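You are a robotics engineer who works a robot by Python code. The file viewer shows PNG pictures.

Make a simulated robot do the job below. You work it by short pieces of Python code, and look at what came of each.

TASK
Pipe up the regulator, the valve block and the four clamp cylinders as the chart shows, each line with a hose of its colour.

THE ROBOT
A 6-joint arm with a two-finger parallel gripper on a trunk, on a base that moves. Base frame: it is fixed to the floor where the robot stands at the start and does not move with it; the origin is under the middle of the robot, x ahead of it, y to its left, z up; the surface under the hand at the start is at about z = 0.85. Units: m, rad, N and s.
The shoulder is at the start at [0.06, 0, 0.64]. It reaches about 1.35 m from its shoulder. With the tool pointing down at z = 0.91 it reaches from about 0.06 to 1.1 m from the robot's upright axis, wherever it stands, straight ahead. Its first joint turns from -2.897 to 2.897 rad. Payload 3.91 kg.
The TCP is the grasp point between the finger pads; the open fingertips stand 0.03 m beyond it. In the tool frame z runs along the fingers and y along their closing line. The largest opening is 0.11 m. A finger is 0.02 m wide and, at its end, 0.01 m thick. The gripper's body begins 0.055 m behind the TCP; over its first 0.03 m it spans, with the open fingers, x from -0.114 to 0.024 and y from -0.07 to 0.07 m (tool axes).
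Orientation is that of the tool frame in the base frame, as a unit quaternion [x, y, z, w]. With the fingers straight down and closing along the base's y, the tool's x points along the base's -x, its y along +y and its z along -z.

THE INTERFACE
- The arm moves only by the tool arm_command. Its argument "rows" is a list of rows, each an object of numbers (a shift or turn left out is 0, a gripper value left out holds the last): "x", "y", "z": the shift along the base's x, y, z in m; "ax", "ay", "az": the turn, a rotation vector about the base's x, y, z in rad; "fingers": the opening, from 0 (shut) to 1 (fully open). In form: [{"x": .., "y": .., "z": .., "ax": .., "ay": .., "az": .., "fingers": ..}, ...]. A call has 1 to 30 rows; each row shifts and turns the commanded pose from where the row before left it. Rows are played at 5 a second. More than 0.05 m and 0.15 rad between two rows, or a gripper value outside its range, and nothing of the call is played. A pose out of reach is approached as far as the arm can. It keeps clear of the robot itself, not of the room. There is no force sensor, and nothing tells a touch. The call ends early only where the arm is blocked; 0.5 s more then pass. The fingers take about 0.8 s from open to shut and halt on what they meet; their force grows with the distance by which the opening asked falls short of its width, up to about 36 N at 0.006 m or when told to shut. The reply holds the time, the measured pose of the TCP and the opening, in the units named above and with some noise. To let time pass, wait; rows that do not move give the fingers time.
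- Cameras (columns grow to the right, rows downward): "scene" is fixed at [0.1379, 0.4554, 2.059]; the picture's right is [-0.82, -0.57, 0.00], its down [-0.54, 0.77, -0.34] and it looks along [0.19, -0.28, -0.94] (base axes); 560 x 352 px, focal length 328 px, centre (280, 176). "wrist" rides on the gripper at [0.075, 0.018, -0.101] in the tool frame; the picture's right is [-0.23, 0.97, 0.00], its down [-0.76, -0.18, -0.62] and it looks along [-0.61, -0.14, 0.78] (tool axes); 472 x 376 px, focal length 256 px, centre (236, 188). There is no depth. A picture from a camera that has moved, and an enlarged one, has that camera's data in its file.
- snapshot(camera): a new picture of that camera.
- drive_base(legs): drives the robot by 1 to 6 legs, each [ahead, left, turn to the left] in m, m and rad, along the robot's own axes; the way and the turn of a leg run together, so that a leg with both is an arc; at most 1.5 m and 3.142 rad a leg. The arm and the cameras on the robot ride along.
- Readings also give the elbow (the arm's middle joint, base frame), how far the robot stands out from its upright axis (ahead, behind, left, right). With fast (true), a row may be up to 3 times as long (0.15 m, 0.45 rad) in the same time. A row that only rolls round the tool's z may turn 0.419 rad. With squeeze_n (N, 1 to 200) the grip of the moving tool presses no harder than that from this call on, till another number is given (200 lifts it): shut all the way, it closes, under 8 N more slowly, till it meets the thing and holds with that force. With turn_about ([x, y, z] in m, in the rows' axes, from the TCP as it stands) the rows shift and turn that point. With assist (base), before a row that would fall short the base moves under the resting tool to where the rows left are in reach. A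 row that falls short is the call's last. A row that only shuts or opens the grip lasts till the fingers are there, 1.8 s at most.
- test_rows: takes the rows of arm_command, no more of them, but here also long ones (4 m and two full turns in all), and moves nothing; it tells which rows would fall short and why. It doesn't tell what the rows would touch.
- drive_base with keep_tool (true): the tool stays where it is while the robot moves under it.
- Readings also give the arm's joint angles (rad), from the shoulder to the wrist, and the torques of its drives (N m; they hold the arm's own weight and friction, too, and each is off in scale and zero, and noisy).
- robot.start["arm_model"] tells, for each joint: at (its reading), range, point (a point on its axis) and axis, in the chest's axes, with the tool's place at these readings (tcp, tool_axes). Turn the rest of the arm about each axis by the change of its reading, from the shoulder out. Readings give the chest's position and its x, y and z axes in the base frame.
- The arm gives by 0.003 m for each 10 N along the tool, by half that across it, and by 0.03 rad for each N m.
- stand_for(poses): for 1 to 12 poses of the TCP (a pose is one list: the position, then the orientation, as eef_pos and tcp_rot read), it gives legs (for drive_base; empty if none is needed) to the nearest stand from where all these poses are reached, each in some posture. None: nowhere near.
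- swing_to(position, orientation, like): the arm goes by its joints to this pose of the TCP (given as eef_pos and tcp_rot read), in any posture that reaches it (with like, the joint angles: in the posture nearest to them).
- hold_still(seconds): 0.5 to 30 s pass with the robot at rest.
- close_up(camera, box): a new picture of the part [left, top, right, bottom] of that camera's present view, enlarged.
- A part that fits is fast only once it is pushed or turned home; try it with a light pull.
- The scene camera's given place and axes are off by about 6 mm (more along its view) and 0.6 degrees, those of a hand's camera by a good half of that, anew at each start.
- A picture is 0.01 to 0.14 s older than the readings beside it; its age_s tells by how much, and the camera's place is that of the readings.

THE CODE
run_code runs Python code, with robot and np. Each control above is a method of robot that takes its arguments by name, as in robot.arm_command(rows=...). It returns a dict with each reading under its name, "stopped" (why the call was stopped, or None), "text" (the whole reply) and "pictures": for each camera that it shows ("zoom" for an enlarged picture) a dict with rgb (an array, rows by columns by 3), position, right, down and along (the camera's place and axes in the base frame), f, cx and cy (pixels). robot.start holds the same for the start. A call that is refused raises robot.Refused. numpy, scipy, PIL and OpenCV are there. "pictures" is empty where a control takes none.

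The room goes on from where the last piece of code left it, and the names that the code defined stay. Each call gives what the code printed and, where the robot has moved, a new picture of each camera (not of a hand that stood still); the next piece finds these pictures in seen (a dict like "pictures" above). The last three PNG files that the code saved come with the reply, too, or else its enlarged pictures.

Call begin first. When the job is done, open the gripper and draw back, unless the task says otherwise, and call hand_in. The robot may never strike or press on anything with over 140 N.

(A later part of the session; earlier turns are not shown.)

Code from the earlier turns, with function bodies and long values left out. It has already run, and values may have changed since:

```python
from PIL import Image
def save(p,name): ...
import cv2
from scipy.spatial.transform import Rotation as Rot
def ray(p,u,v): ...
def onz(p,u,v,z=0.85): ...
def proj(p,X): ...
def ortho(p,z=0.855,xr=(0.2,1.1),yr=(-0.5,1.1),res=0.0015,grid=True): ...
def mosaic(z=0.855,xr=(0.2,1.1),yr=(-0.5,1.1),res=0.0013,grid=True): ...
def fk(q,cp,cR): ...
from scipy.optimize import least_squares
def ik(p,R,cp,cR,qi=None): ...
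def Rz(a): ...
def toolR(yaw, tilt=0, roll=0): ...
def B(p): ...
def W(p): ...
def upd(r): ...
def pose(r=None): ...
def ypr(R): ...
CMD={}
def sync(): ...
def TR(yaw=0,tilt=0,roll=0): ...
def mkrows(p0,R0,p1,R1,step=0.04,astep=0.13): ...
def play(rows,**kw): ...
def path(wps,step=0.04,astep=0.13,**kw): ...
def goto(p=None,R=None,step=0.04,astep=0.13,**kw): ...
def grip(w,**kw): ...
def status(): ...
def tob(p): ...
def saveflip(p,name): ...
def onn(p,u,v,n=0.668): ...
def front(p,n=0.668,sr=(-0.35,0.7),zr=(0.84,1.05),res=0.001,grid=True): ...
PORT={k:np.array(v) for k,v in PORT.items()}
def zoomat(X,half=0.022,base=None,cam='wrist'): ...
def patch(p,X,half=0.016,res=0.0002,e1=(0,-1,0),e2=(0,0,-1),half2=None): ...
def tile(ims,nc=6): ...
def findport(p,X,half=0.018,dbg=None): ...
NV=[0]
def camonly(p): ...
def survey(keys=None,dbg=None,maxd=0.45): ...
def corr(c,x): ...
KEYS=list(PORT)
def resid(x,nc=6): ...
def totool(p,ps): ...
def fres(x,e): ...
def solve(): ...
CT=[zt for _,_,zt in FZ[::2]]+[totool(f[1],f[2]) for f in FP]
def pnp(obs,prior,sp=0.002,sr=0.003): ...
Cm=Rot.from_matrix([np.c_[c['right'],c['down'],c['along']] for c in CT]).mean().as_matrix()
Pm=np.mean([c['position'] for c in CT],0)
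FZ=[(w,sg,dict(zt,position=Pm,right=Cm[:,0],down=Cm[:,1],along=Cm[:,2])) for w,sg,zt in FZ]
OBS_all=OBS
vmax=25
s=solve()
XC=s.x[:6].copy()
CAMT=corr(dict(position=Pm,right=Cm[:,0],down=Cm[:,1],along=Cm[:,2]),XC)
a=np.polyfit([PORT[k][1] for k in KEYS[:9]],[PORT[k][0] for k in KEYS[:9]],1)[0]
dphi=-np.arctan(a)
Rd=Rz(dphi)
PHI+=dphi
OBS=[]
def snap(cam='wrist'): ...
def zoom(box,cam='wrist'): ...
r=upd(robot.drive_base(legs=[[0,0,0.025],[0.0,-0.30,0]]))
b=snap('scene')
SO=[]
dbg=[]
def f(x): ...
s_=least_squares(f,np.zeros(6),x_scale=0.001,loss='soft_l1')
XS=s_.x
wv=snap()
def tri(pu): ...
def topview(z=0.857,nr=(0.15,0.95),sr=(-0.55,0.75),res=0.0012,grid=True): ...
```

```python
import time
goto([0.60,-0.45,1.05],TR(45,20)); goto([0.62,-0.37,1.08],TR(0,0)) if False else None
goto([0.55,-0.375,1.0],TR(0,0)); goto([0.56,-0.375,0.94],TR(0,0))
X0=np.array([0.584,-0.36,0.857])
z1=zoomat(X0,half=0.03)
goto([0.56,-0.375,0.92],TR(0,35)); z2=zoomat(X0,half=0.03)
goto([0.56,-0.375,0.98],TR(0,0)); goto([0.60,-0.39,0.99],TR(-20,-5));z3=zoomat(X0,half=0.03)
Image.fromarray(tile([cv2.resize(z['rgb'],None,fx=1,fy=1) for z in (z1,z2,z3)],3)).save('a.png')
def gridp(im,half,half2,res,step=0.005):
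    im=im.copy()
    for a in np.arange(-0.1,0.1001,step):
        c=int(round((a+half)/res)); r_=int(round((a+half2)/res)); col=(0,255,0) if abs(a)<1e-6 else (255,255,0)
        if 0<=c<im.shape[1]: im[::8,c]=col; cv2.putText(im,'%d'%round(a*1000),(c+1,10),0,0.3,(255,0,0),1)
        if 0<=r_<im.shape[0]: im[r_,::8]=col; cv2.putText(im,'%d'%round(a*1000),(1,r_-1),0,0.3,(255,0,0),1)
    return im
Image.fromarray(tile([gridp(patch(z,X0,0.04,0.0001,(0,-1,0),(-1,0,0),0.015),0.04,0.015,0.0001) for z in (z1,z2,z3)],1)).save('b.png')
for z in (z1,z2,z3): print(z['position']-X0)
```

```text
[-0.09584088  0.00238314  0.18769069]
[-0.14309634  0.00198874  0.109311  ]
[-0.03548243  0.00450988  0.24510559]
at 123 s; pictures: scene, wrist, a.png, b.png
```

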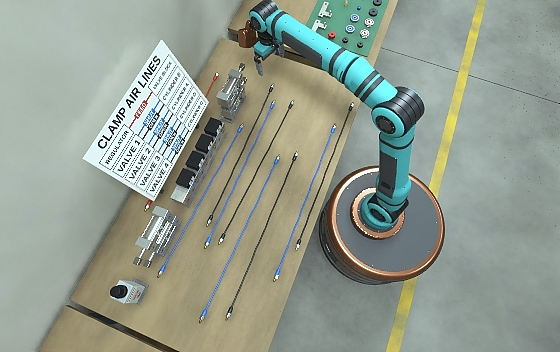

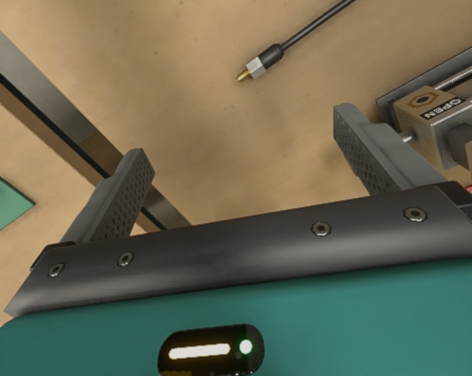

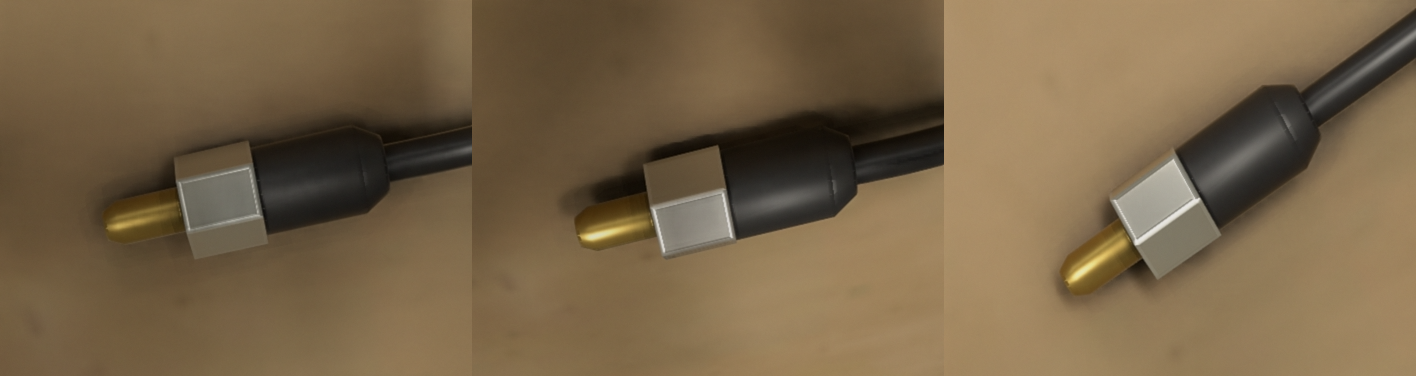

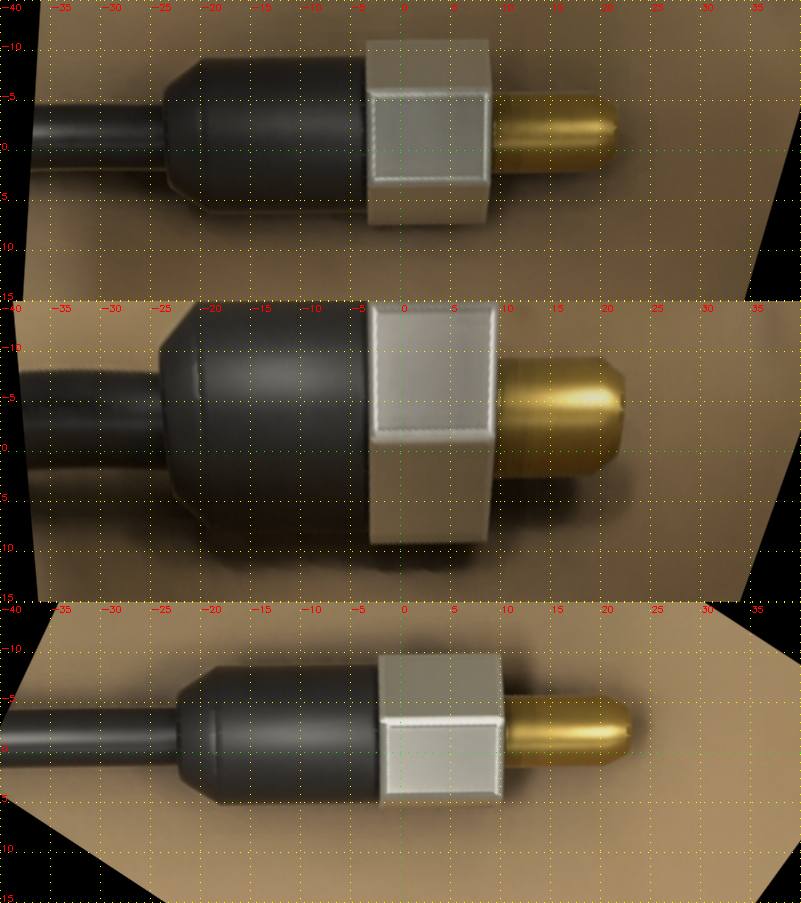

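```python
goto([0.50,-0.3,1.10],TR(0,0))
r=upd(robot.drive_base(legs=[[-0.03,0.25,0]])); sync(); status()
goto([0.42,0.15,1.15],TR(0,20,-40)); upd(robot.hold_still(seconds=0.5)); status()
t,R=pose(); b=snap('scene'); z=zoomat(t+R@[0,0,-0.08],half=0.14,base=b,cam='scene'); zt=totool(z,(t,R)); print(zt['position'])
im=patch(zt,[0,0,-0.07],0.15,0.0004,(1,0,0),(0,0,1),0.13)
Image.fromarray(gridp(im,0.15,0.13,0.0004,0.02)).save('a.png'); ZS=[zt]
```

```text
t 127.4 p [ 0.4695 -0.0508  1.1   ] yaw/tilt/roll [-0.45  0.1  -0.13] err mm [0. 0. 0.] grip 0.1102 q [0.3, -0.007, 0.0, 1.524, -0.002, 1.62, -0.298]
t 130.4 p [0.4221 0.1524 1.1529] yaw/tilt/roll [  0.16  20.05 -40.14] err mm [2.1 2.4 2.9] grip 0.1102 q [-0.328, -0.208, 0.0, 1.733, -0.757, 1.468, 0.215]
[-0.11879117 -0.38435303 -0.86304978]
at 130 s; pictures: scene, wrist, a.png
```

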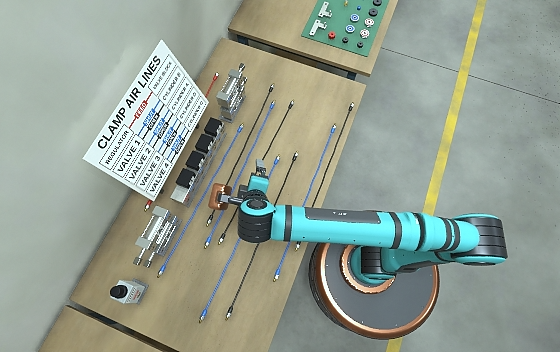

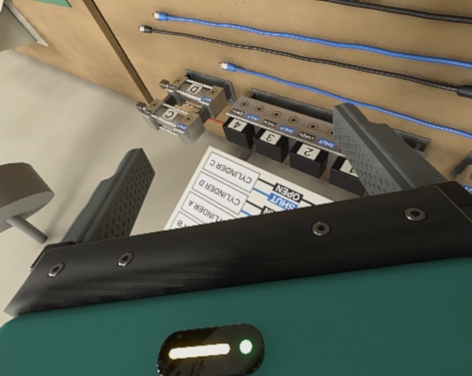

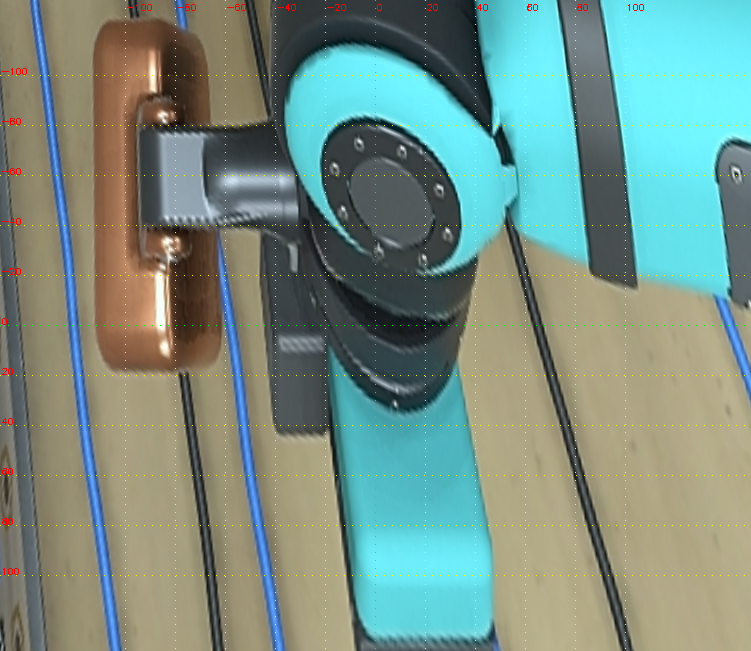

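```python
goto([0.45,0.35,1.15],TR(0,0,80)); upd(robot.hold_still(seconds=0.5)); status()
t,R=pose(); b=snap('scene'); z=zoomat(t+R@[0,0,-0.08],half=0.16,base=b,cam='scene'); zt=totool(z,(t,R)); print(zt['position'])
def gridp(im,half,half2,res,step=0.005,off=(0,0)):
    im=im.copy()
    for a in np.arange(-0.4,0.4001,step):
        c=int(round((a-off[0]+half)/res)); r_=int(round((a-off[1]+half2)/res)); col=(0,255,0) if abs(a)<1e-6 else (255,255,0)
        if 0<=c<im.shape[1]: im[::8,c]=col; cv2.putText(im,'%d'%round(a*1000),(c+1,10),0,0.3,(255,0,0),1)
        if 0<=r_<im.shape[0]: im[r_,::8]=col; cv2.putText(im,'%d'%round(a*1000),(1,r_-1),0,0.3,(255,0,0),1)
    return im
im=patch(zt,[0,0,-0.1],0.15,0.0004,(1,0,0),(0,0,1),0.15)
Image.fromarray(gridp(im,0.15,0.15,0.0004,0.02,(0,-0.1))).save('a.png'); ZS.append(zt)
```

```text
t 134.9 p [0.451  0.3513 1.149 ] yaw/tilt/roll [-0.5  -0.49 79.89] err mm [ 1.   1.3 -1. ] grip 0.1102 q [-0.045, -0.084, 0.0, 1.822, 1.403, 1.501, -0.159]
[ 0.21517365  0.89803893 -0.10369904]
at 135 s; pictures: scene, wrist, a.png
```

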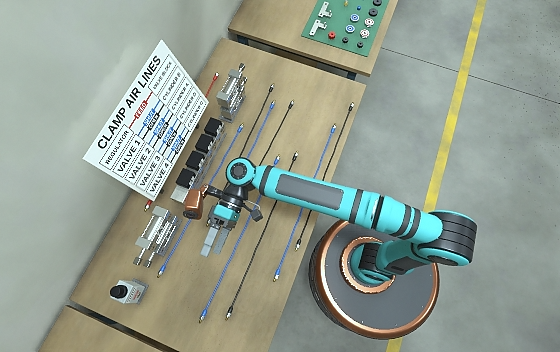

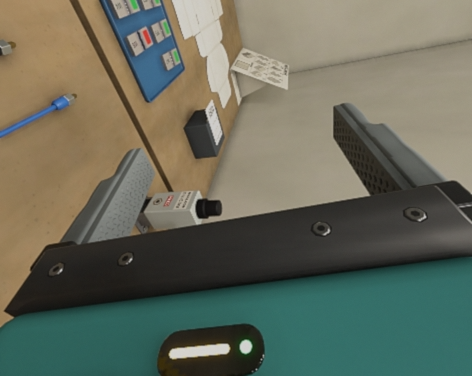

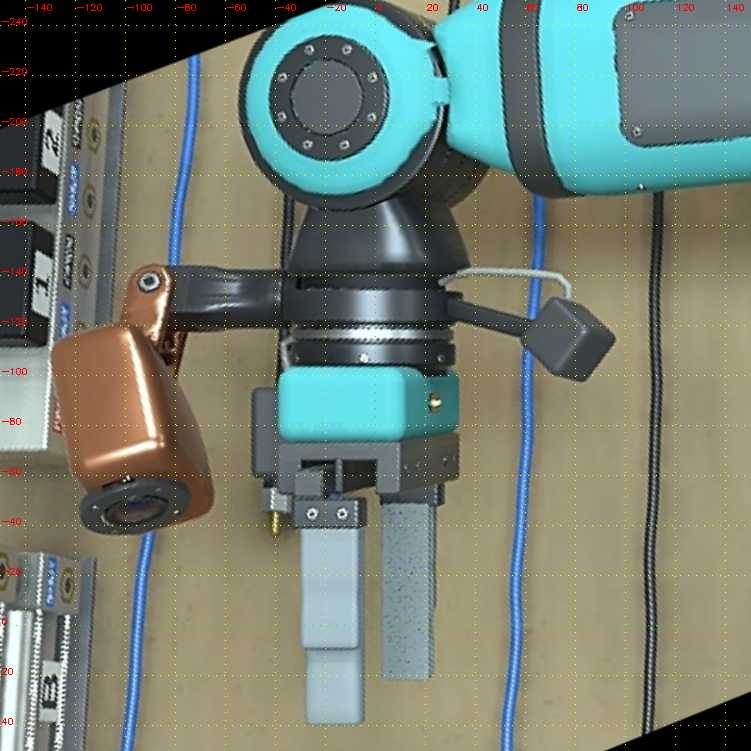

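```python
goto([0.45,0.1,1.10],TR(0,30,0))
ZT=0.8505; ZA=0.858
# plug model: origin at hex rear face, +x toward tip
RS=0.0068; RTIP=0.0036
def sil(c,O,a,x,r,sg):
    P=O+np.outer(x,a); v=c['position']-O; v=v-(v@a)*a; d=np.linalg.norm(v); v/=d; w=np.cross(a,v)
    r=np.broadcast_to(r,np.shape(x))
    return P+np.outer(r*r/d,v)+np.outer(sg*r*np.sqrt(1-(r/d)**2),w)
def arc(c,O,a,x,r,ang):
    v=c['position']-O; v=v-(v@a)*a; v/=np.linalg.norm(v); w=np.cross(a,v)
    return O+x*a+r*(np.outer(np.cos(ang),v)+np.outer(np.sin(ang),w))
def curves(c,O,a):
    L=[]
    for sg in(1,-1):
        L.append(sil(c,O,a,np.linspace(-0.0155,-0.001,15),RS,sg))
        L.append(sil(c,O,a,np.linspace(-0.0195,-0.0165,4),np.linspace(0.0043,0.0064,4),sg))
        L.append(sil(c,O,a,np.linspace(0.016,0.022,7),RTIP,sg))
        L.append(sil(c,O,a,np.linspace(-0.028,-0.023,4),0.0028,sg))
    L.append(arc(c,O,a,0,RS,np.linspace(-1.2,1.2,17)))
    return L
def edgefield(im,sig):
    f=cv2.GaussianBlur(np.sqrt(np.asarray(im,np.float32)+4),(0,0),sig)
    return cv2.Sobel(f,cv2.CV_32F,1,0,ksize=3)/8*sig,cv2.Sobel(f,cv2.CV_32F,0,1,ksize=3)/8*sig
def escore(c,E,L,cap=1.0):
    U=[];N=[]
    for P in L:
        uv=proj(c,P); t=np.gradient(uv,axis=0); t/=np.linalg.norm(t,axis=1)[:,None]+1e-9; U.append(uv); N.append(np.c_[-t[:,1],t[:,0]])
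    U=np.vstack(U)-0.5; N=np.vstack(N); H,Wd=E[0].shape[:2]
    ok=(U[:,0]>=0)&(U[:,0]<Wd-1)&(U[:,1]>=0)&(U[:,1]<H-1); U=U[ok]; N=N[ok]
    i=U.astype(int); fr=U-i; fx=fr[:,:1]; fy=fr[:,1:]
    def bl(G): return (G[i[:,1],i[:,0]]*(1-fx)+G[i[:,1],i[:,0]+1]*fx)*(1-fy)+(G[i[:,1]+1,i[:,0]]*(1-fx)+G[i[:,1]+1,i[:,0]+1]*fx)*fy
    g=np.linalg.norm(bl(E[0])*N[:,:1]+bl(E[1])*N[:,1:],axis=1)
    return np.tanh(g/cap).sum()/len(ok)
from scipy.optimize import minimize
def dirv(yaw,pitch=0): 
    y,p=np.radians([yaw,pitch]); return np.array([np.cos(y)*np.cos(p),np.sin(y)*np.cos(p),np.sin(p)])
def fitplug(c,O0,yaw0,rng=0.006,yr=10,z=None):
    z=ZA if z is None else z
    sc=c['f']/np.linalg.norm(O0-c['position'])*0.001
    def F(x,E): return -escore(c,E,curves(c,np.array([x[0]/1000,x[1]/1000,z]),dirv(x[2]*3)))
    E=edgefield(c['rgb'],max(1,0.8*sc)); cand=[]
    for dn in np.arange(-rng,rng+1e-9,0.002):
        for ds in np.arange(-rng,rng+1e-9,0.002):
            for dy in np.arange(-yr,yr+1e-9,5):
                x=[(O0[0]+dn)*1000,(O0[1]+ds)*1000,(yaw0+dy)/3]; cand.append((F(x,E),x))
    cand.sort(key=lambda t:t[0]); E2=edgefield(c['rgb'],max(0.8,0.25*sc)); best=None
    for _,x in cand[:5]:
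        for EE,h in((E,1.0),(E2,0.3)):
            r_=minimize(F,x,args=(EE,),method='Nelder-Mead',options=dict(initial_simplex=np.array(x)+np.r_[np.zeros((1,3)),np.eye(3)*h],xatol=0.02,fatol=1e-4)); x=r_.x
        if best is None or r_.fun<best.fun: best=r_
    x=best.x; return np.array([x[0]/1000,x[1]/1000,z]),x[2]*3,-best.fun
def draw(c,L,col=(0,255,0),k=2,im=None):
    im=cv2.resize(np.asarray(c['rgb']).astype(np.uint8),None,fx=k,fy=k,interpolation=cv2.INTER_CUBIC) if im is None else im
    for P in L:
        for u in proj(c,P): cv2.circle(im,(int(round(u[0]*k-0.5)),int(round(u[1]*k-0.5))),1,col,-1)
    return im
def tip2O(n,s_,yaw): return np.array([n,s_,ZA])-0.025*dirv(yaw)
CORNER=np.array([0.01,0,0.03])
def grasppose(O,yaw,tilt=50,back=0.0085,zc=ZT+0.0012,pyaw=None):
    R=TR(yaw,tilt); G=np.array(O)-back*dirv(yaw if pyaw is None else pyaw); G[2]=zc
    return G-R@CORNER,R
O=tip2O(0.627,-0.157,-92)
p,R=grasppose(O,-50,pyaw=-92)
grip(0.04)
goto(p+[-0.03,0,0.10],R); status()
z=zoomat(O,half=0.03); O1,y1,sc=fitplug(z,O,-92); print(O,O1,y1,sc)
Image.fromarray(draw(z,curves(z,O1,dirv(y1)))).save('a.png')
```

```text
t 141.5 p [ 0.5886 -0.1117  0.9798] yaw/tilt/roll [-49.68  50.03  -0.11] err mm [ 1.1 -0.8  1.2] grip 0.04 q [0.197, 0.012, 0.0, 1.864, -0.836, 0.693, 1.169]
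Traceback (most recent call last):
  File "code26", line 67, in <module>
    z=zoomat(O,half=0.03); O1,y1,sc=fitplug(z,O,-92); print(O,O1,y1,sc)
                                    ~~~~~~~^^^^^^^^^
  File "code26", line 40, in fitplug
    sc=c['f']/np.linalg.norm(O0-c['position'])*0.001
       ~^^^^^
TypeError: 'NoneType' object is not subscriptable
at 142 s; pictures: scene, wrist
```

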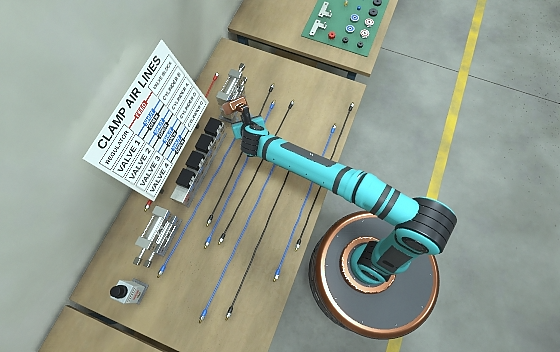

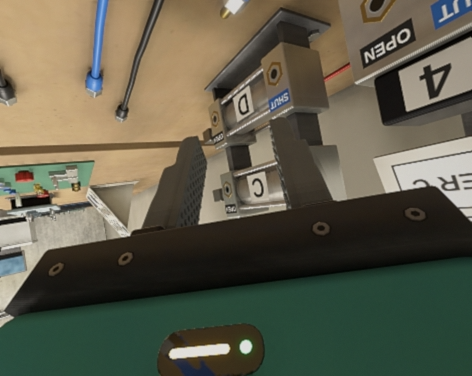

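```python
goto(p+[-0.012,0.012,0.05],R); status()
z=zoomat(O,half=0.03); O1,y1,sc=fitplug(z,O,-92); print(O,O1,y1,sc)
Image.fromarray(draw(z,curves(z,O1,dirv(y1)))).save('a.png')
save(zoomat(pose()[0],half=0.13,cam='scene'),'b.png')
```

```text
t 142.5 p [ 0.6066 -0.0989  0.9258] yaw/tilt/roll [-49.6   50.28  -0.19] err mm [ 1.  -0.  -2.8] grip 0.04 q [0.169, 0.061, 0.0, 1.908, -0.939, 0.656, 1.312]
[ 0.62787249 -0.13201523  0.858     ] [ 0.62757894 -0.12990771  0.858     ] -92.45877968122187 0.6241144910131724
at 142 s; pictures: scene, wrist, a.png, b.png
```

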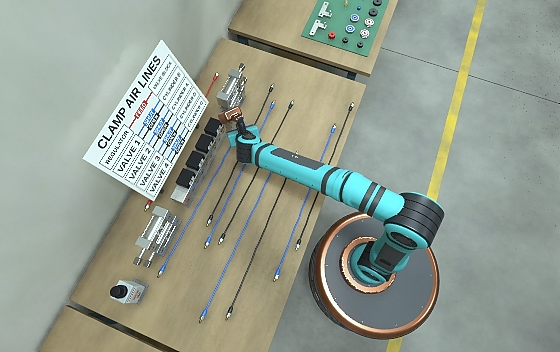

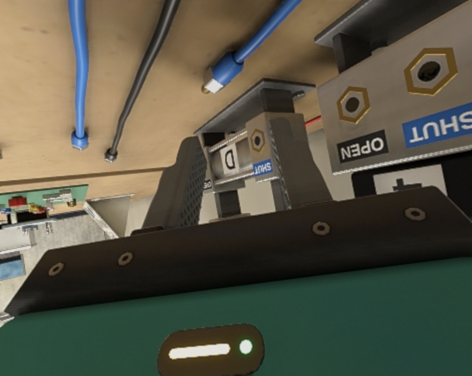

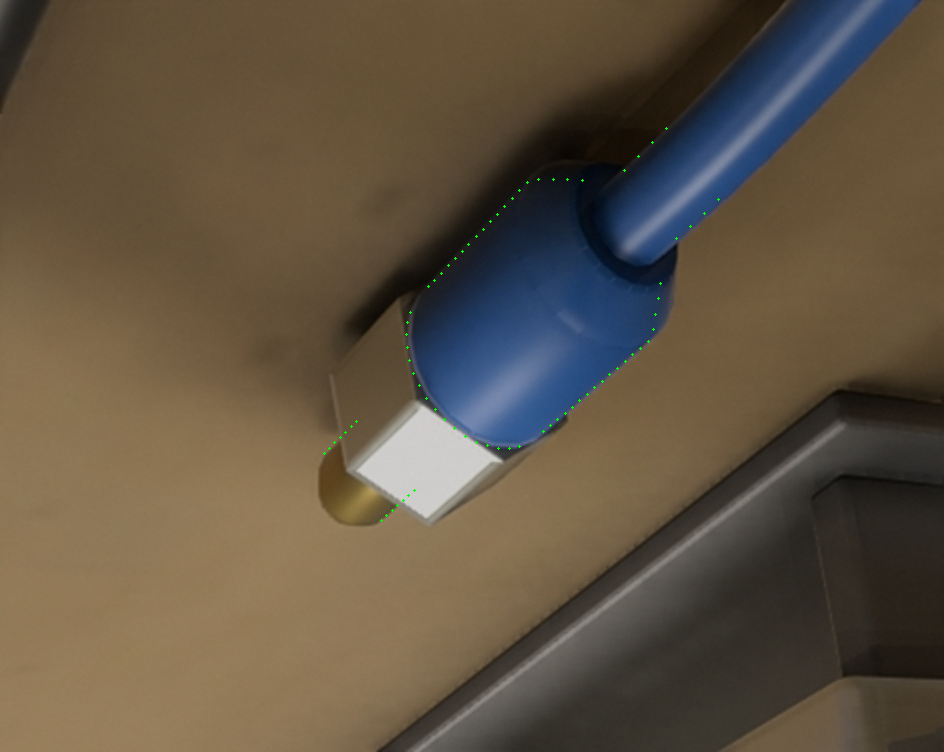

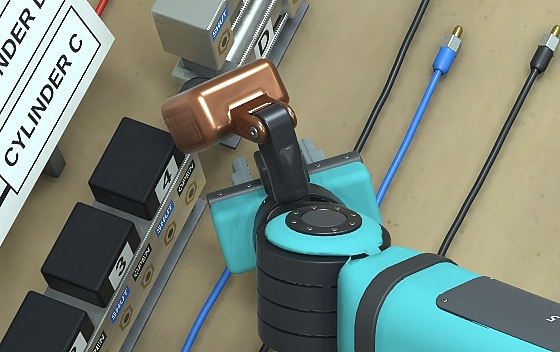

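```python
t,R_=pose(); zs=zoomat(t+R_@[-0.05,0,-0.07],half=0.11,cam='scene'); zt=totool(zs,(t,R_)); print(zt['position'])
im=patch(zt,[-0.105,0,-0.08],0.12,0.0004,(0,1,0),(0,0,1),0.10)
a=gridp(im,0.12,0.10,0.0004,0.02,(0,-0.08))
im=patch(zt,[-0.024,0,-0.08],0.12,0.0004,(0,1,0),(0,0,1),0.10)
Image.fromarray(np.hstack([a,gridp(im,0.12,0.10,0.0004,0.02,(0,-0.08))])).save('a.png')
```

```text
[-0.4668918   0.04281587 -1.19997568]
at 142 s; pictures: a.png
```

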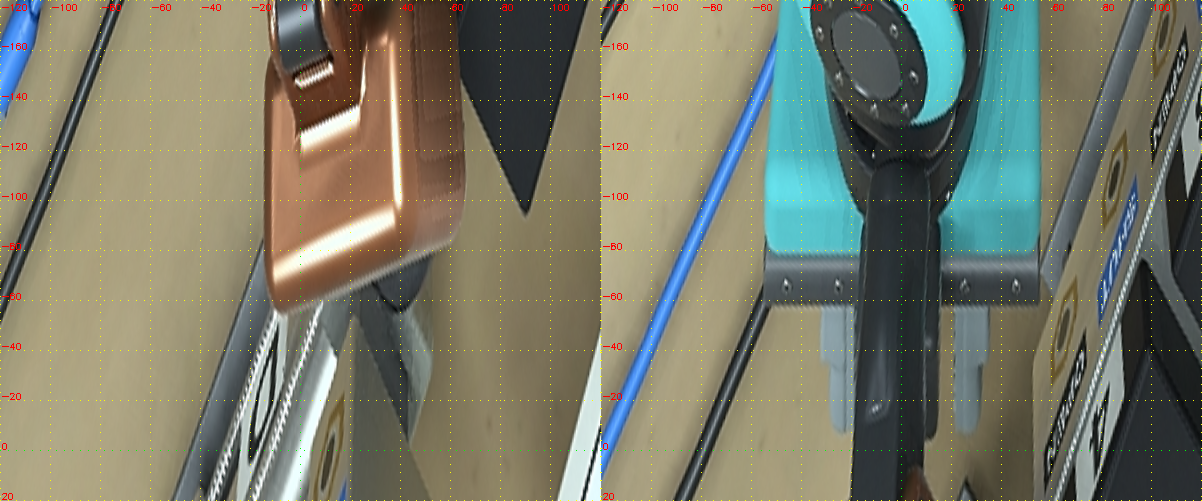

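```python
goto(CMD['p']+[-0.05,0,0.06])
O=tip2O(0.652,0.512,88)
p,R=grasppose(O,40,pyaw=88)
path([([0.52,0.2,1.0],TR(0,50)),(p+[-0.06,-0.02,0.08],R),(p+[-0.025,-0.02,0.045],R)]); status()
z=zoomat(O,half=0.03); O1,y1,sc=fitplug(z,O,88); print(O,O1,y1,sc)
Image.fromarray(draw(z,curves(z,O1,dirv(y1)))).save('a.png')
save(zoomat(pose()[0],half=0.13,cam='scene'),'b.png')
```

```text
t 148.2 p [0.6131 0.4484 0.9261] yaw/tilt/roll [39.76 49.85 -0.15] err mm [-0.   0.5  2.5] grip 0.04 q [-0.368, 0.091, 0.0, 1.871, 0.663, 0.414, -0.841]
[0.65112751 0.48701523 0.858     ] [0.65254419 0.48769749 0.858     ] 88.47382861127035 0.6791267759181232
at 148 s; pictures: scene, wrist, a.png, b.png
```

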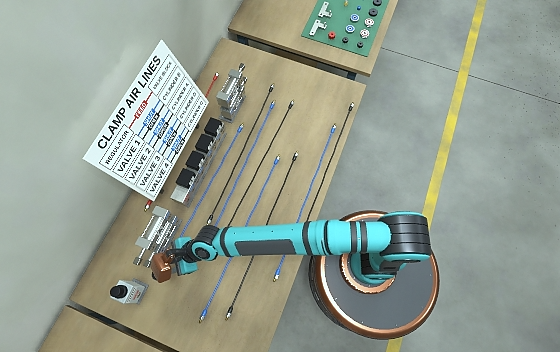

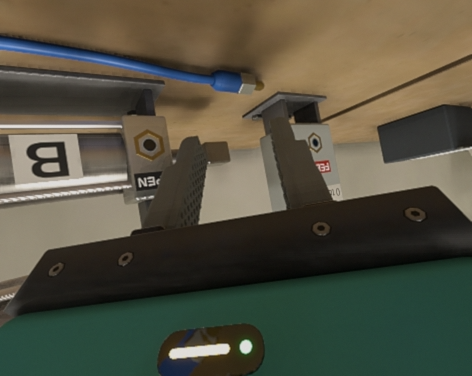

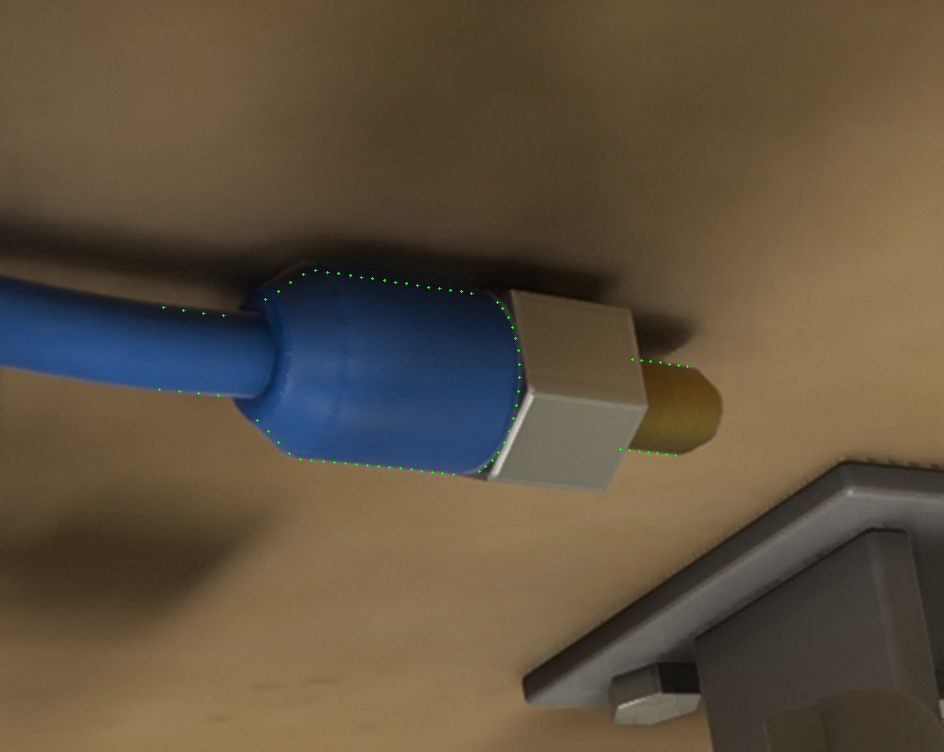

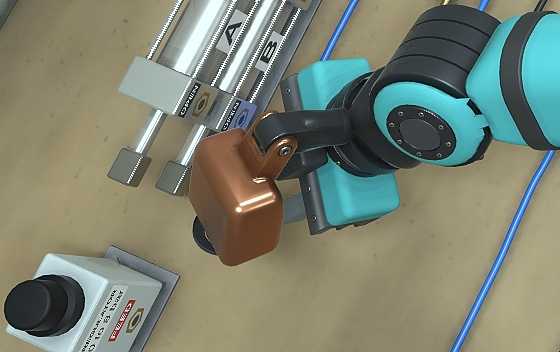

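```python
p,R=grasppose(O1,40,pyaw=y1,zc=ZT+0.002)
p=p+R@[0,0.002,0]
grip(0.046)
path([(p+R@[0,0,-0.03]+[0,0,0.012],R),(p+[0,0,0.006],R,0.01)]); status()
goto(p); status()
ims=[zoom([150,60,330,200])['rgb'][::-1,::-1]]
grip(0,squeeze_n=12); status()
ims.append(zoom([150,60,330,200])['rgb'][::-1,::-1])
Image.fromarray(tile(ims,2)).save('a.png')
```

```text
t 150.2 p [0.6373 0.4729 0.8843] yaw/tilt/roll [40.29 49.8  -0.23] err mm [-1.   2.8 -1.1] grip 0.0459 q [-0.386, 0.166, 0.0, 1.857, 0.744, 0.363, -0.925]
t 150.8 p [0.6399 0.4718 0.8783] yaw/tilt/roll [40.29 49.8  -0.23] err mm [ 1.6  1.7 -1.1] grip 0.0459 q [-0.384, 0.171, 0.0, 1.862, 0.766, 0.354, -0.949]
t 153.3 p [0.6379 0.4699 0.8792] yaw/tilt/roll [40.11 49.74 -0.25] err mm [-0.5 -0.2 -0.2] grip 0.0168 q [-0.386, 0.169, 0.0, 1.862, 0.749, 0.353, -0.932]
at 153 s; pictures: scene, wrist, a.png
```

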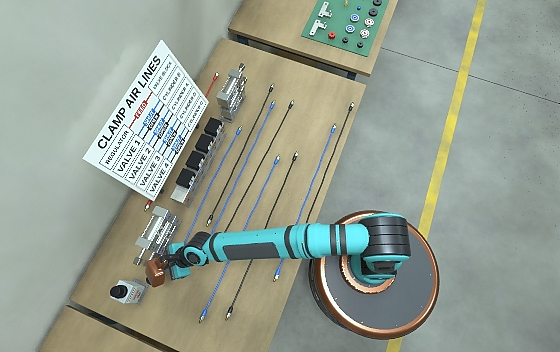

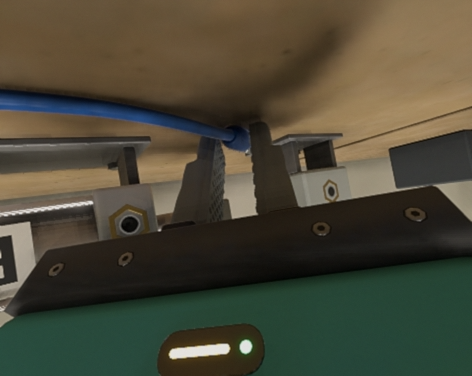

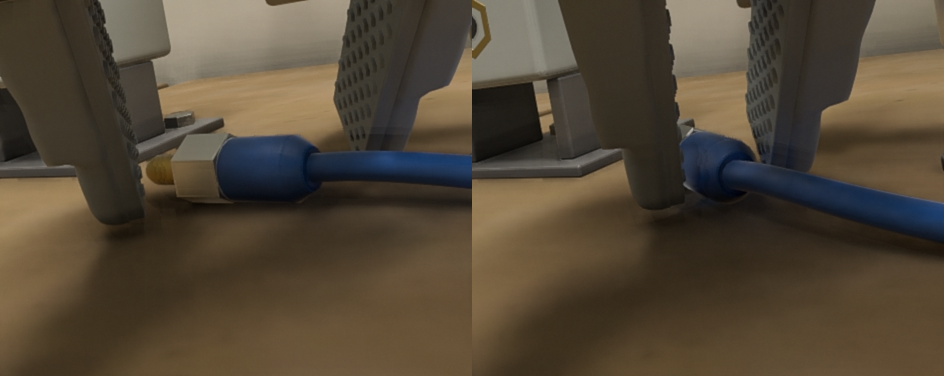

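```python
p2,R2=grasppose(np.array([0.575,0.488,ZA]),85,zc=ZT+0.002)
path([(CMD['p']+[-0.015,0,0.008],None,0.01),(p2+[0,0,0.008],R2,0.02),(p2,R2,0.01)]); status()
grip(0.03); 
goto(CMD['p']+[0,-0.01,0.04]); status()
z=zoomat([0.575,0.488,ZA],half=0.03); O1,y1,sc=fitplug(z,np.array([0.575,0.488,ZA]),95,rng=0.008,yr=20); print(O1,y1,sc)
Image.fromarray(draw(z,curves(z,O1,dirv(y1)))).save('a.png')
Image.fromarray(topview()).save('b.png')
```

```text
t 156.0 p [0.5746 0.4632 0.8819] yaw/tilt/roll [85.1  50.17 -0.19] err mm [1.8 0.2 2.5] grip 0.0134 q [-0.274, 0.199, 0.0, 1.82, 1.004, 1.021, -1.731]
t 157.4 p [0.5741 0.4558 0.917 ] yaw/tilt/roll [84.99 50.06 -0.22] err mm [ 1.3  2.8 -2.4] grip 0.0296 q [-0.262, 0.175, 0.0, 1.782, 0.97, 1.065, -1.679]
[0.57851019 0.49452891 0.858     ] 90.33144639500443 0.705792445015069
at 157 s; pictures: scene, wrist, a.png, b.png
```

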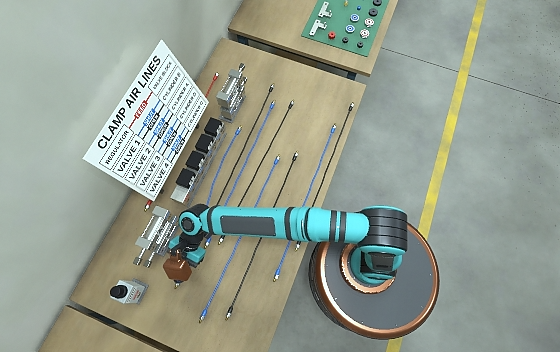

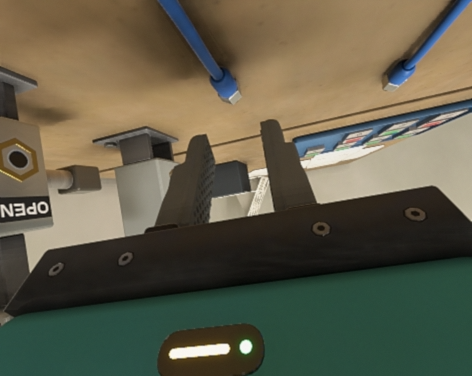

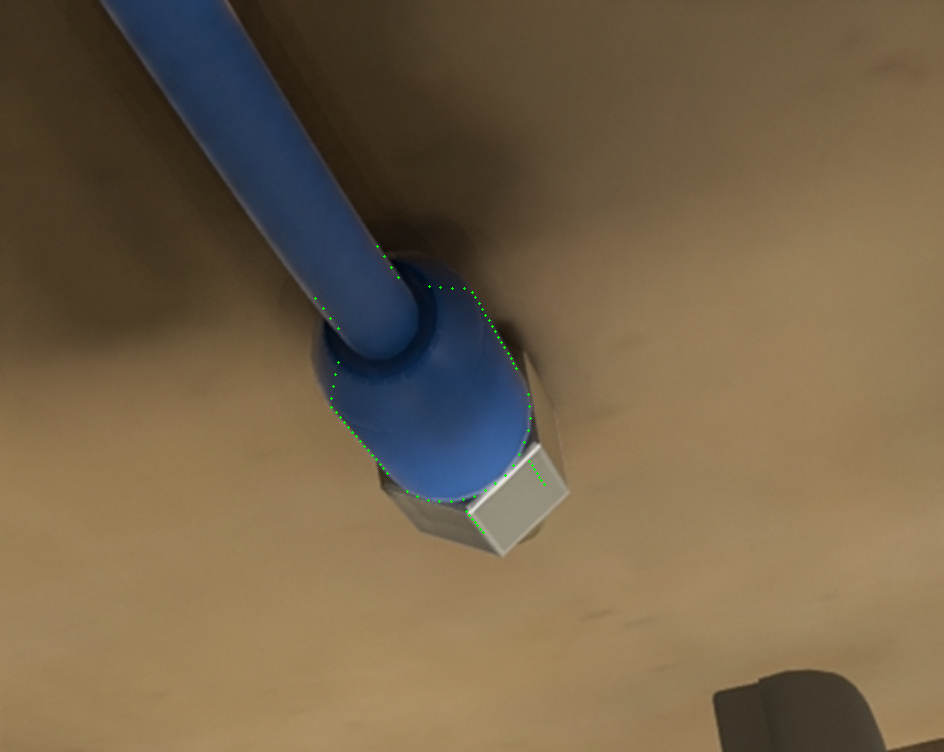

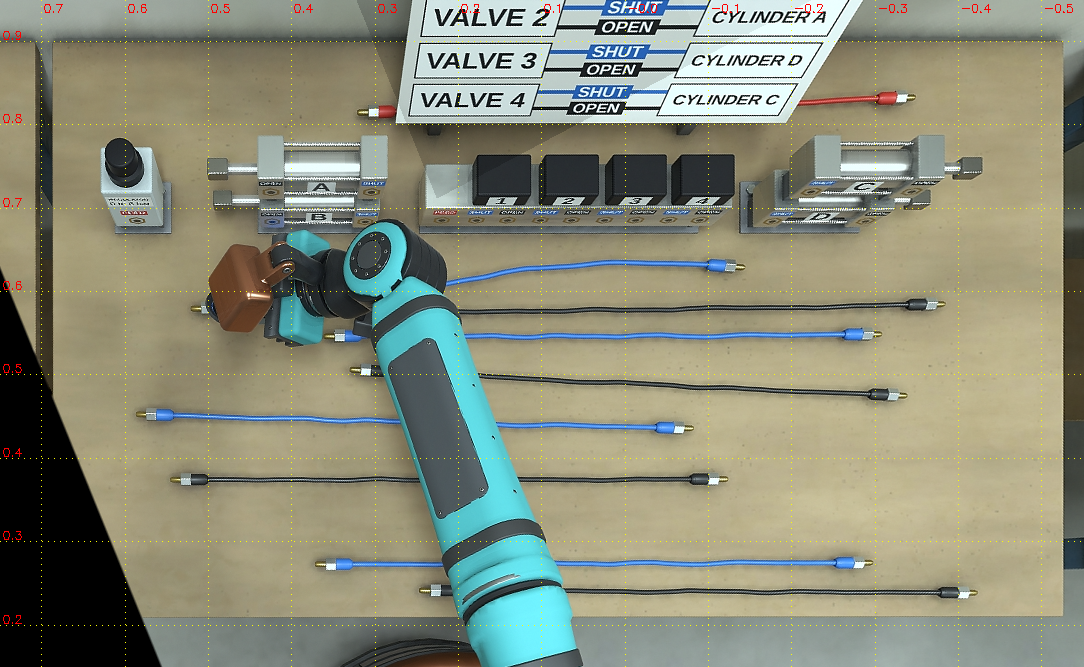

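```python
def settle(p,R,n=1,tol=0.0012):
    # re-aim by the reading if the offset is larger than the noise
    e=pose()[0]-np.asarray(p)
    return e
OFF=np.zeros(3)
p,R=grasppose(O1,y1)
grip(0.028)
path([(p+[0,0,0.02],R),(p+[0,0,0.005],R,0.01)]); status()
goto(p); status()
ims=[zoom([185,90,295,178])['rgb'][::-1,::-1]]
grip(0,squeeze_n=200); status()
ims.append(zoom([185,90,295,178])['rgb'][::-1,::-1])
goto(p+[0,0,0.04],step=0.015); status()
zh=zoom([195,100,275,164]); ims.append(zh['rgb'][::-1,::-1])
Image.fromarray(tile(ims,3)).save('a.png')
```

```text
t 159.3 p [0.5801 0.4706 0.8827] yaw/tilt/roll [90.31 49.93 -0.18] err mm [ 1.5  1.1 -0.9] grip 0.0277 q [-0.274, 0.23, 0.0, 1.775, 0.979, 1.098, -1.768]
t 159.9 p [0.5786 0.4707 0.8775] yaw/tilt/roll [90.34 50.02 -0.11] err mm [-0.   1.2 -1.1] grip 0.0277 q [-0.276, 0.23, 0.0, 1.784, 0.983, 1.093, -1.775]
t 160.4 p [0.5786 0.4711 0.8779] yaw/tilt/roll [ 9.038e+01  4.995e+01 -3.000e-02] err mm [-0.   1.6 -0.7] grip 0.0148 q [-0.276, 0.23, 0.0, 1.782, 0.981, 1.093, -1.773]
t 161.4 p [0.5805 0.4692 0.9189] yaw/tilt/roll [90.23 49.9  -0.14] err mm [ 1.9 -0.2  0.3] grip 0.0148 q [-0.276, 0.211, 0.0, 1.73, 0.951, 1.134, -1.709]
at 161 s; pictures: scene, wrist, a.png
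```

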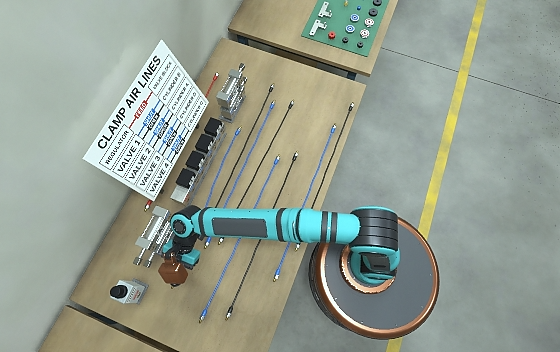

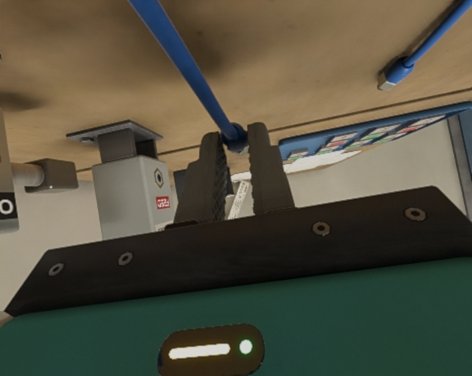

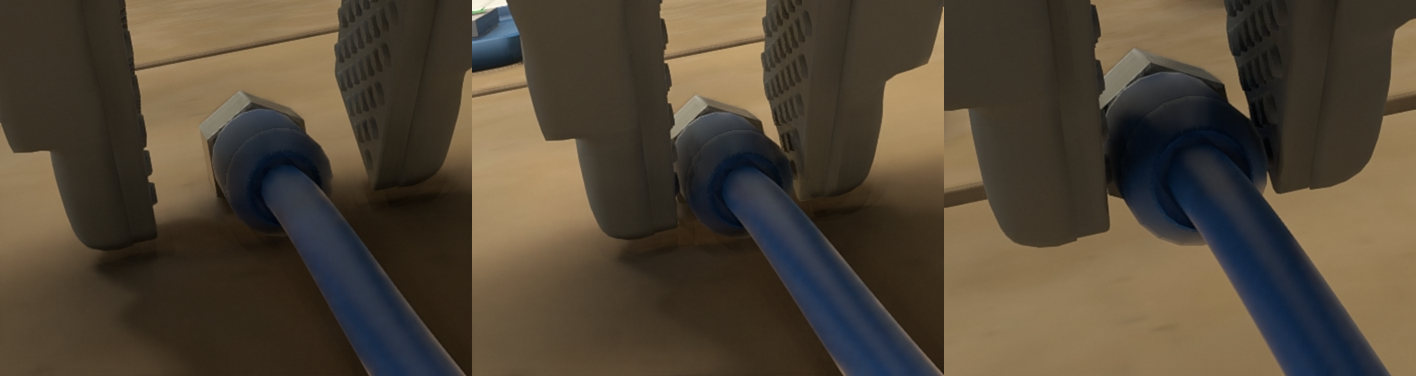

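```python
def handcam(p,tilt=50):
    R=TR(0,tilt); q=dict(p)
    for k in('position','right','down','along'): q[k]=R@CAMT[k]
    return q
def circ(O,a,x,r,ang):
    u=np.array([0,0,1.])-a[2]*a; u/=np.linalg.norm(u); w=np.cross(u,a)
    return O+x*a+r*(np.outer(np.cos(ang),u)+np.outer(np.sin(ang),w))
def hexe(O,a,x,roll,r=0.0083):
    V=circ(O,a,x,r,np.radians(roll)+np.arange(-3,4)*np.pi/3)
    return V
def rear(O,a,hs=None):
    d=np.radians
    L=[circ(O,a,0,RS,d(np.linspace(-45,65,23))),circ(O,a,-0.016,RS,d(np.linspace(-75,75,25))),circ(O,a,-0.016,RS,d(np.linspace(110,175,13))),circ(O,a,-0.016,RS,d(np.linspace(-125,-80,9))),
       circ(O,a,-0.020,0.004,d(np.linspace(-90,150,40)))]
    return L
t,R_=pose(); Oh=TR(0,50)@(R.T@(O1-p)); print(Oh)
c=handcam(zh); 
im=draw(c,rear(Oh,dirv(0)))
im=draw(c,[hexe(Oh,dirv(0),0,0),hexe(Oh,dirv(0),0.012,0)],(255,0,0),im=im)
im=(255*(im/255.)**0.6).astype(np.uint8)
Image.fromarray(im[::-1,::-1]).save('a.png')
save(zoomat(pose()[0]+[0,0.02,0],half=0.07,cam='scene'),'b.png')
```

```text
[ 2.50534572e-02 -2.53154539e-17 -2.06440727e-02]
at 161 s; pictures: a.png, b.png
```

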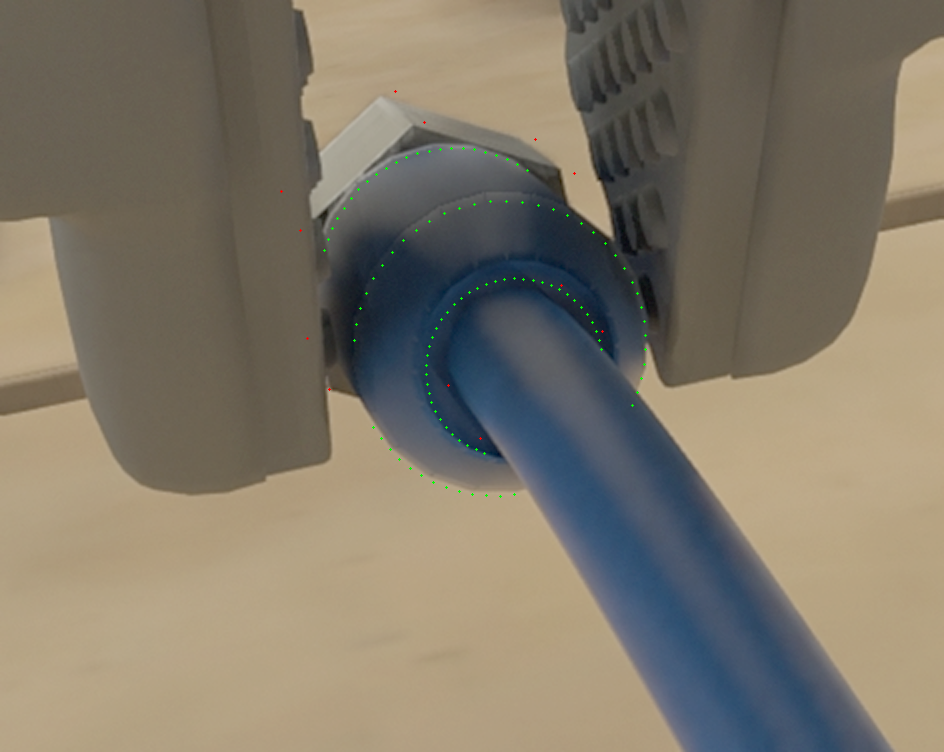

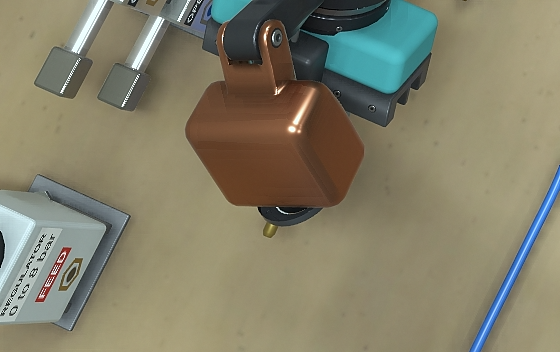

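```python
OH0=Oh.copy()
def rear(O,a):
    d=np.radians
    return [circ(O,a,0,RS,d(np.linspace(-45,65,30))),circ(O,a,-0.016,RS,d(np.linspace(-75,75,25))),circ(O,a,-0.016,RS,d(np.linspace(110,175,16))),circ(O,a,-0.016,RS,d(np.linspace(-115,-80,8))),
       circ(O,a,-0.020,0.0045,d(np.linspace(-90,150,30)))]
def fithand(c,O0=None,show=True):
    O0=OH0 if O0 is None else O0
    sc=c['f']/0.14*0.001
    def mk(x): return O0+np.array(x[:3])/1000,dirv(x[3]*3,x[4]*3)
    def F(x,E): return -escore(c,E,rear(*mk(x)),cap=0.25)+0.004*((x[0]/1.5)**2+(x[1]/0.5)**2+(x[3]*3/3)**2+(x[4]*3/6)**2)
    E1=edgefield(c['rgb'],0.3*sc); E2=edgefield(c['rgb'],0.12*sc); cand=[]
    for dz in np.arange(-3,3.1,0.5):
        for pt in np.arange(-12,12.1,2):
            x=[0,0,dz,0,pt/3]; cand.append((F(x,E1),x))
    cand.sort(key=lambda t:t[0]); best=None
    for _,x in cand[:5]:
        for EE,h in((E1,0.4),(E2,0.15)):
            r_=minimize(F,x,args=(EE,),method='Nelder-Mead',options=dict(initial_simplex=np.array(x)+np.r_[np.zeros((1,5)),np.eye(5)*h],xatol=0.01,fatol=1e-4)); x=r_.x
        if best is None or r_.fun<best.fun: best=r_
    x=best.x; O,a=mk(x)
    print('hand: dO mm',np.round(x[:3],2),'yaw %.1f pitch %.1f score %.2f'%(x[3]*3,x[4]*3,-best.fun))
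    im=draw(c,rear(O,a),k=1); im=(255*(im/255.)**0.6).astype(np.uint8)[::-1,::-1]
    return O,a,im
def inhand(O0=None,tilt=50):
    return fithand(handcam(zoom([195,100,275,164]),tilt),O0)
Oh,ah,im1=inhand()
def prepose(k,gap,Oh,ah,tilt=50,dv=(0,0,0)):
    # tool pose that puts the plug's axis on the port's, tip 'gap' before the face
    A=Rot.align_vectors([[1,0,0]],[ah])[0].as_matrix()
    R=A@TR(0,tilt); tip=A@(Oh+0.025*ah)
    return PORT[k]+[-gap,0,0]+np.array(dv)-tip,R
p,R=prepose('3S',0.05,Oh,ah)
path([([0.50,0.47,0.98],TR(85,50)),([0.36,0.36,1.02],TR(60,50)),([0.40,0.15,1.0],TR(20,50)),(p+[-0.06,0,0.03],R)],step=0.03,astep=0.1); status()
Oh,ah,im2=inhand()
Image.fromarray(tile([im1,im2],2)).save('a.png')
Image.fromarray(topview()).save('b.png')
```

```text
hand: dO mm [0.14 0.06 0.51] yaw 1.3 pitch 1.8 score 0.87
t 167.8 p [0.51   0.0402 0.9513] yaw/tilt/roll [-1.030e+00  4.807e+01 -4.000e-02] err mm [-0.3  0.7 -0.1] grip 0.0148 q [0.178, -0.202, 0.0, 2.115, 0.305, 0.412, -0.391]
hand: dO mm [ 0.06 -0.05  0.41] yaw 1.2 pitch 1.6 score 0.87
at 168 s; pictures: scene, wrist, a.png, b.png
```

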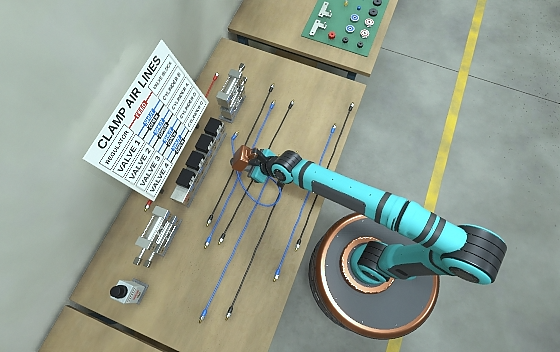

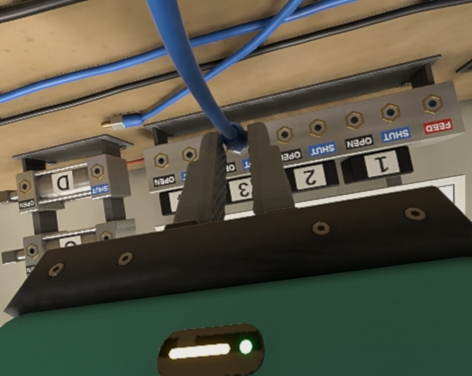

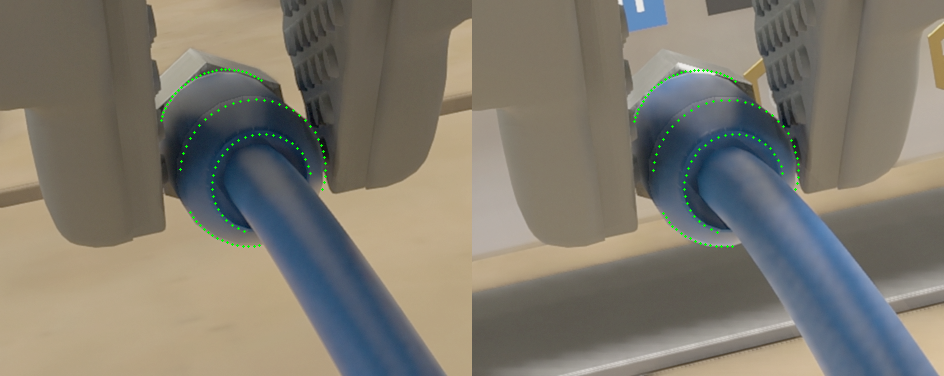

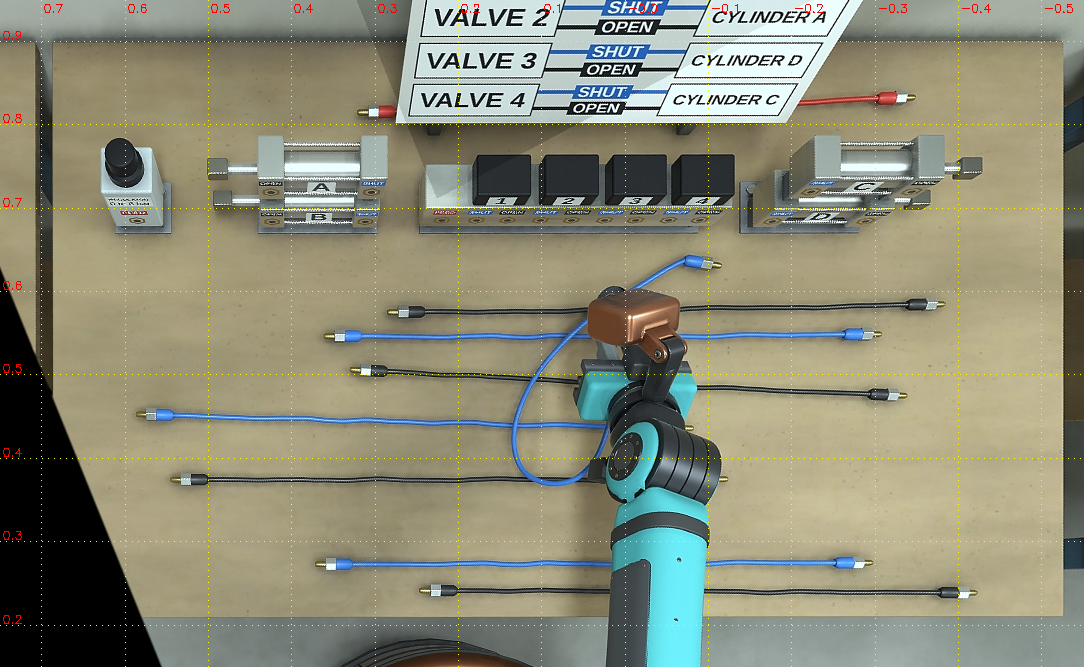

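```python
p,R=prepose('BS',0.05,Oh,ah)
path([([0.42,0.12,1.0],TR(10,50)),([0.42,0.33,0.99],TR(40,50)),([0.48,0.43,0.96],TR(45,50)),(p+[-0.03,0.03,0.02],R)],step=0.03,astep=0.1); status()
Oh,ah,im2=inhand()
Image.fromarray(topview()).save('b.png')
```

```text
t 173.9 p [0.5422 0.3497 0.9355] yaw/tilt/roll [-1.24 48.52 -0.25] err mm [ 2.1  3.9 -1.8] grip 0.0148 q [-0.443, -0.07, 0.0, 2.023, -0.747, 0.517, 0.991]
hand: dO mm [ 0.5  -0.08  0.39] yaw 0.3 pitch 0.9 score 0.91
at 174 s; pictures: scene, wrist, b.png
```

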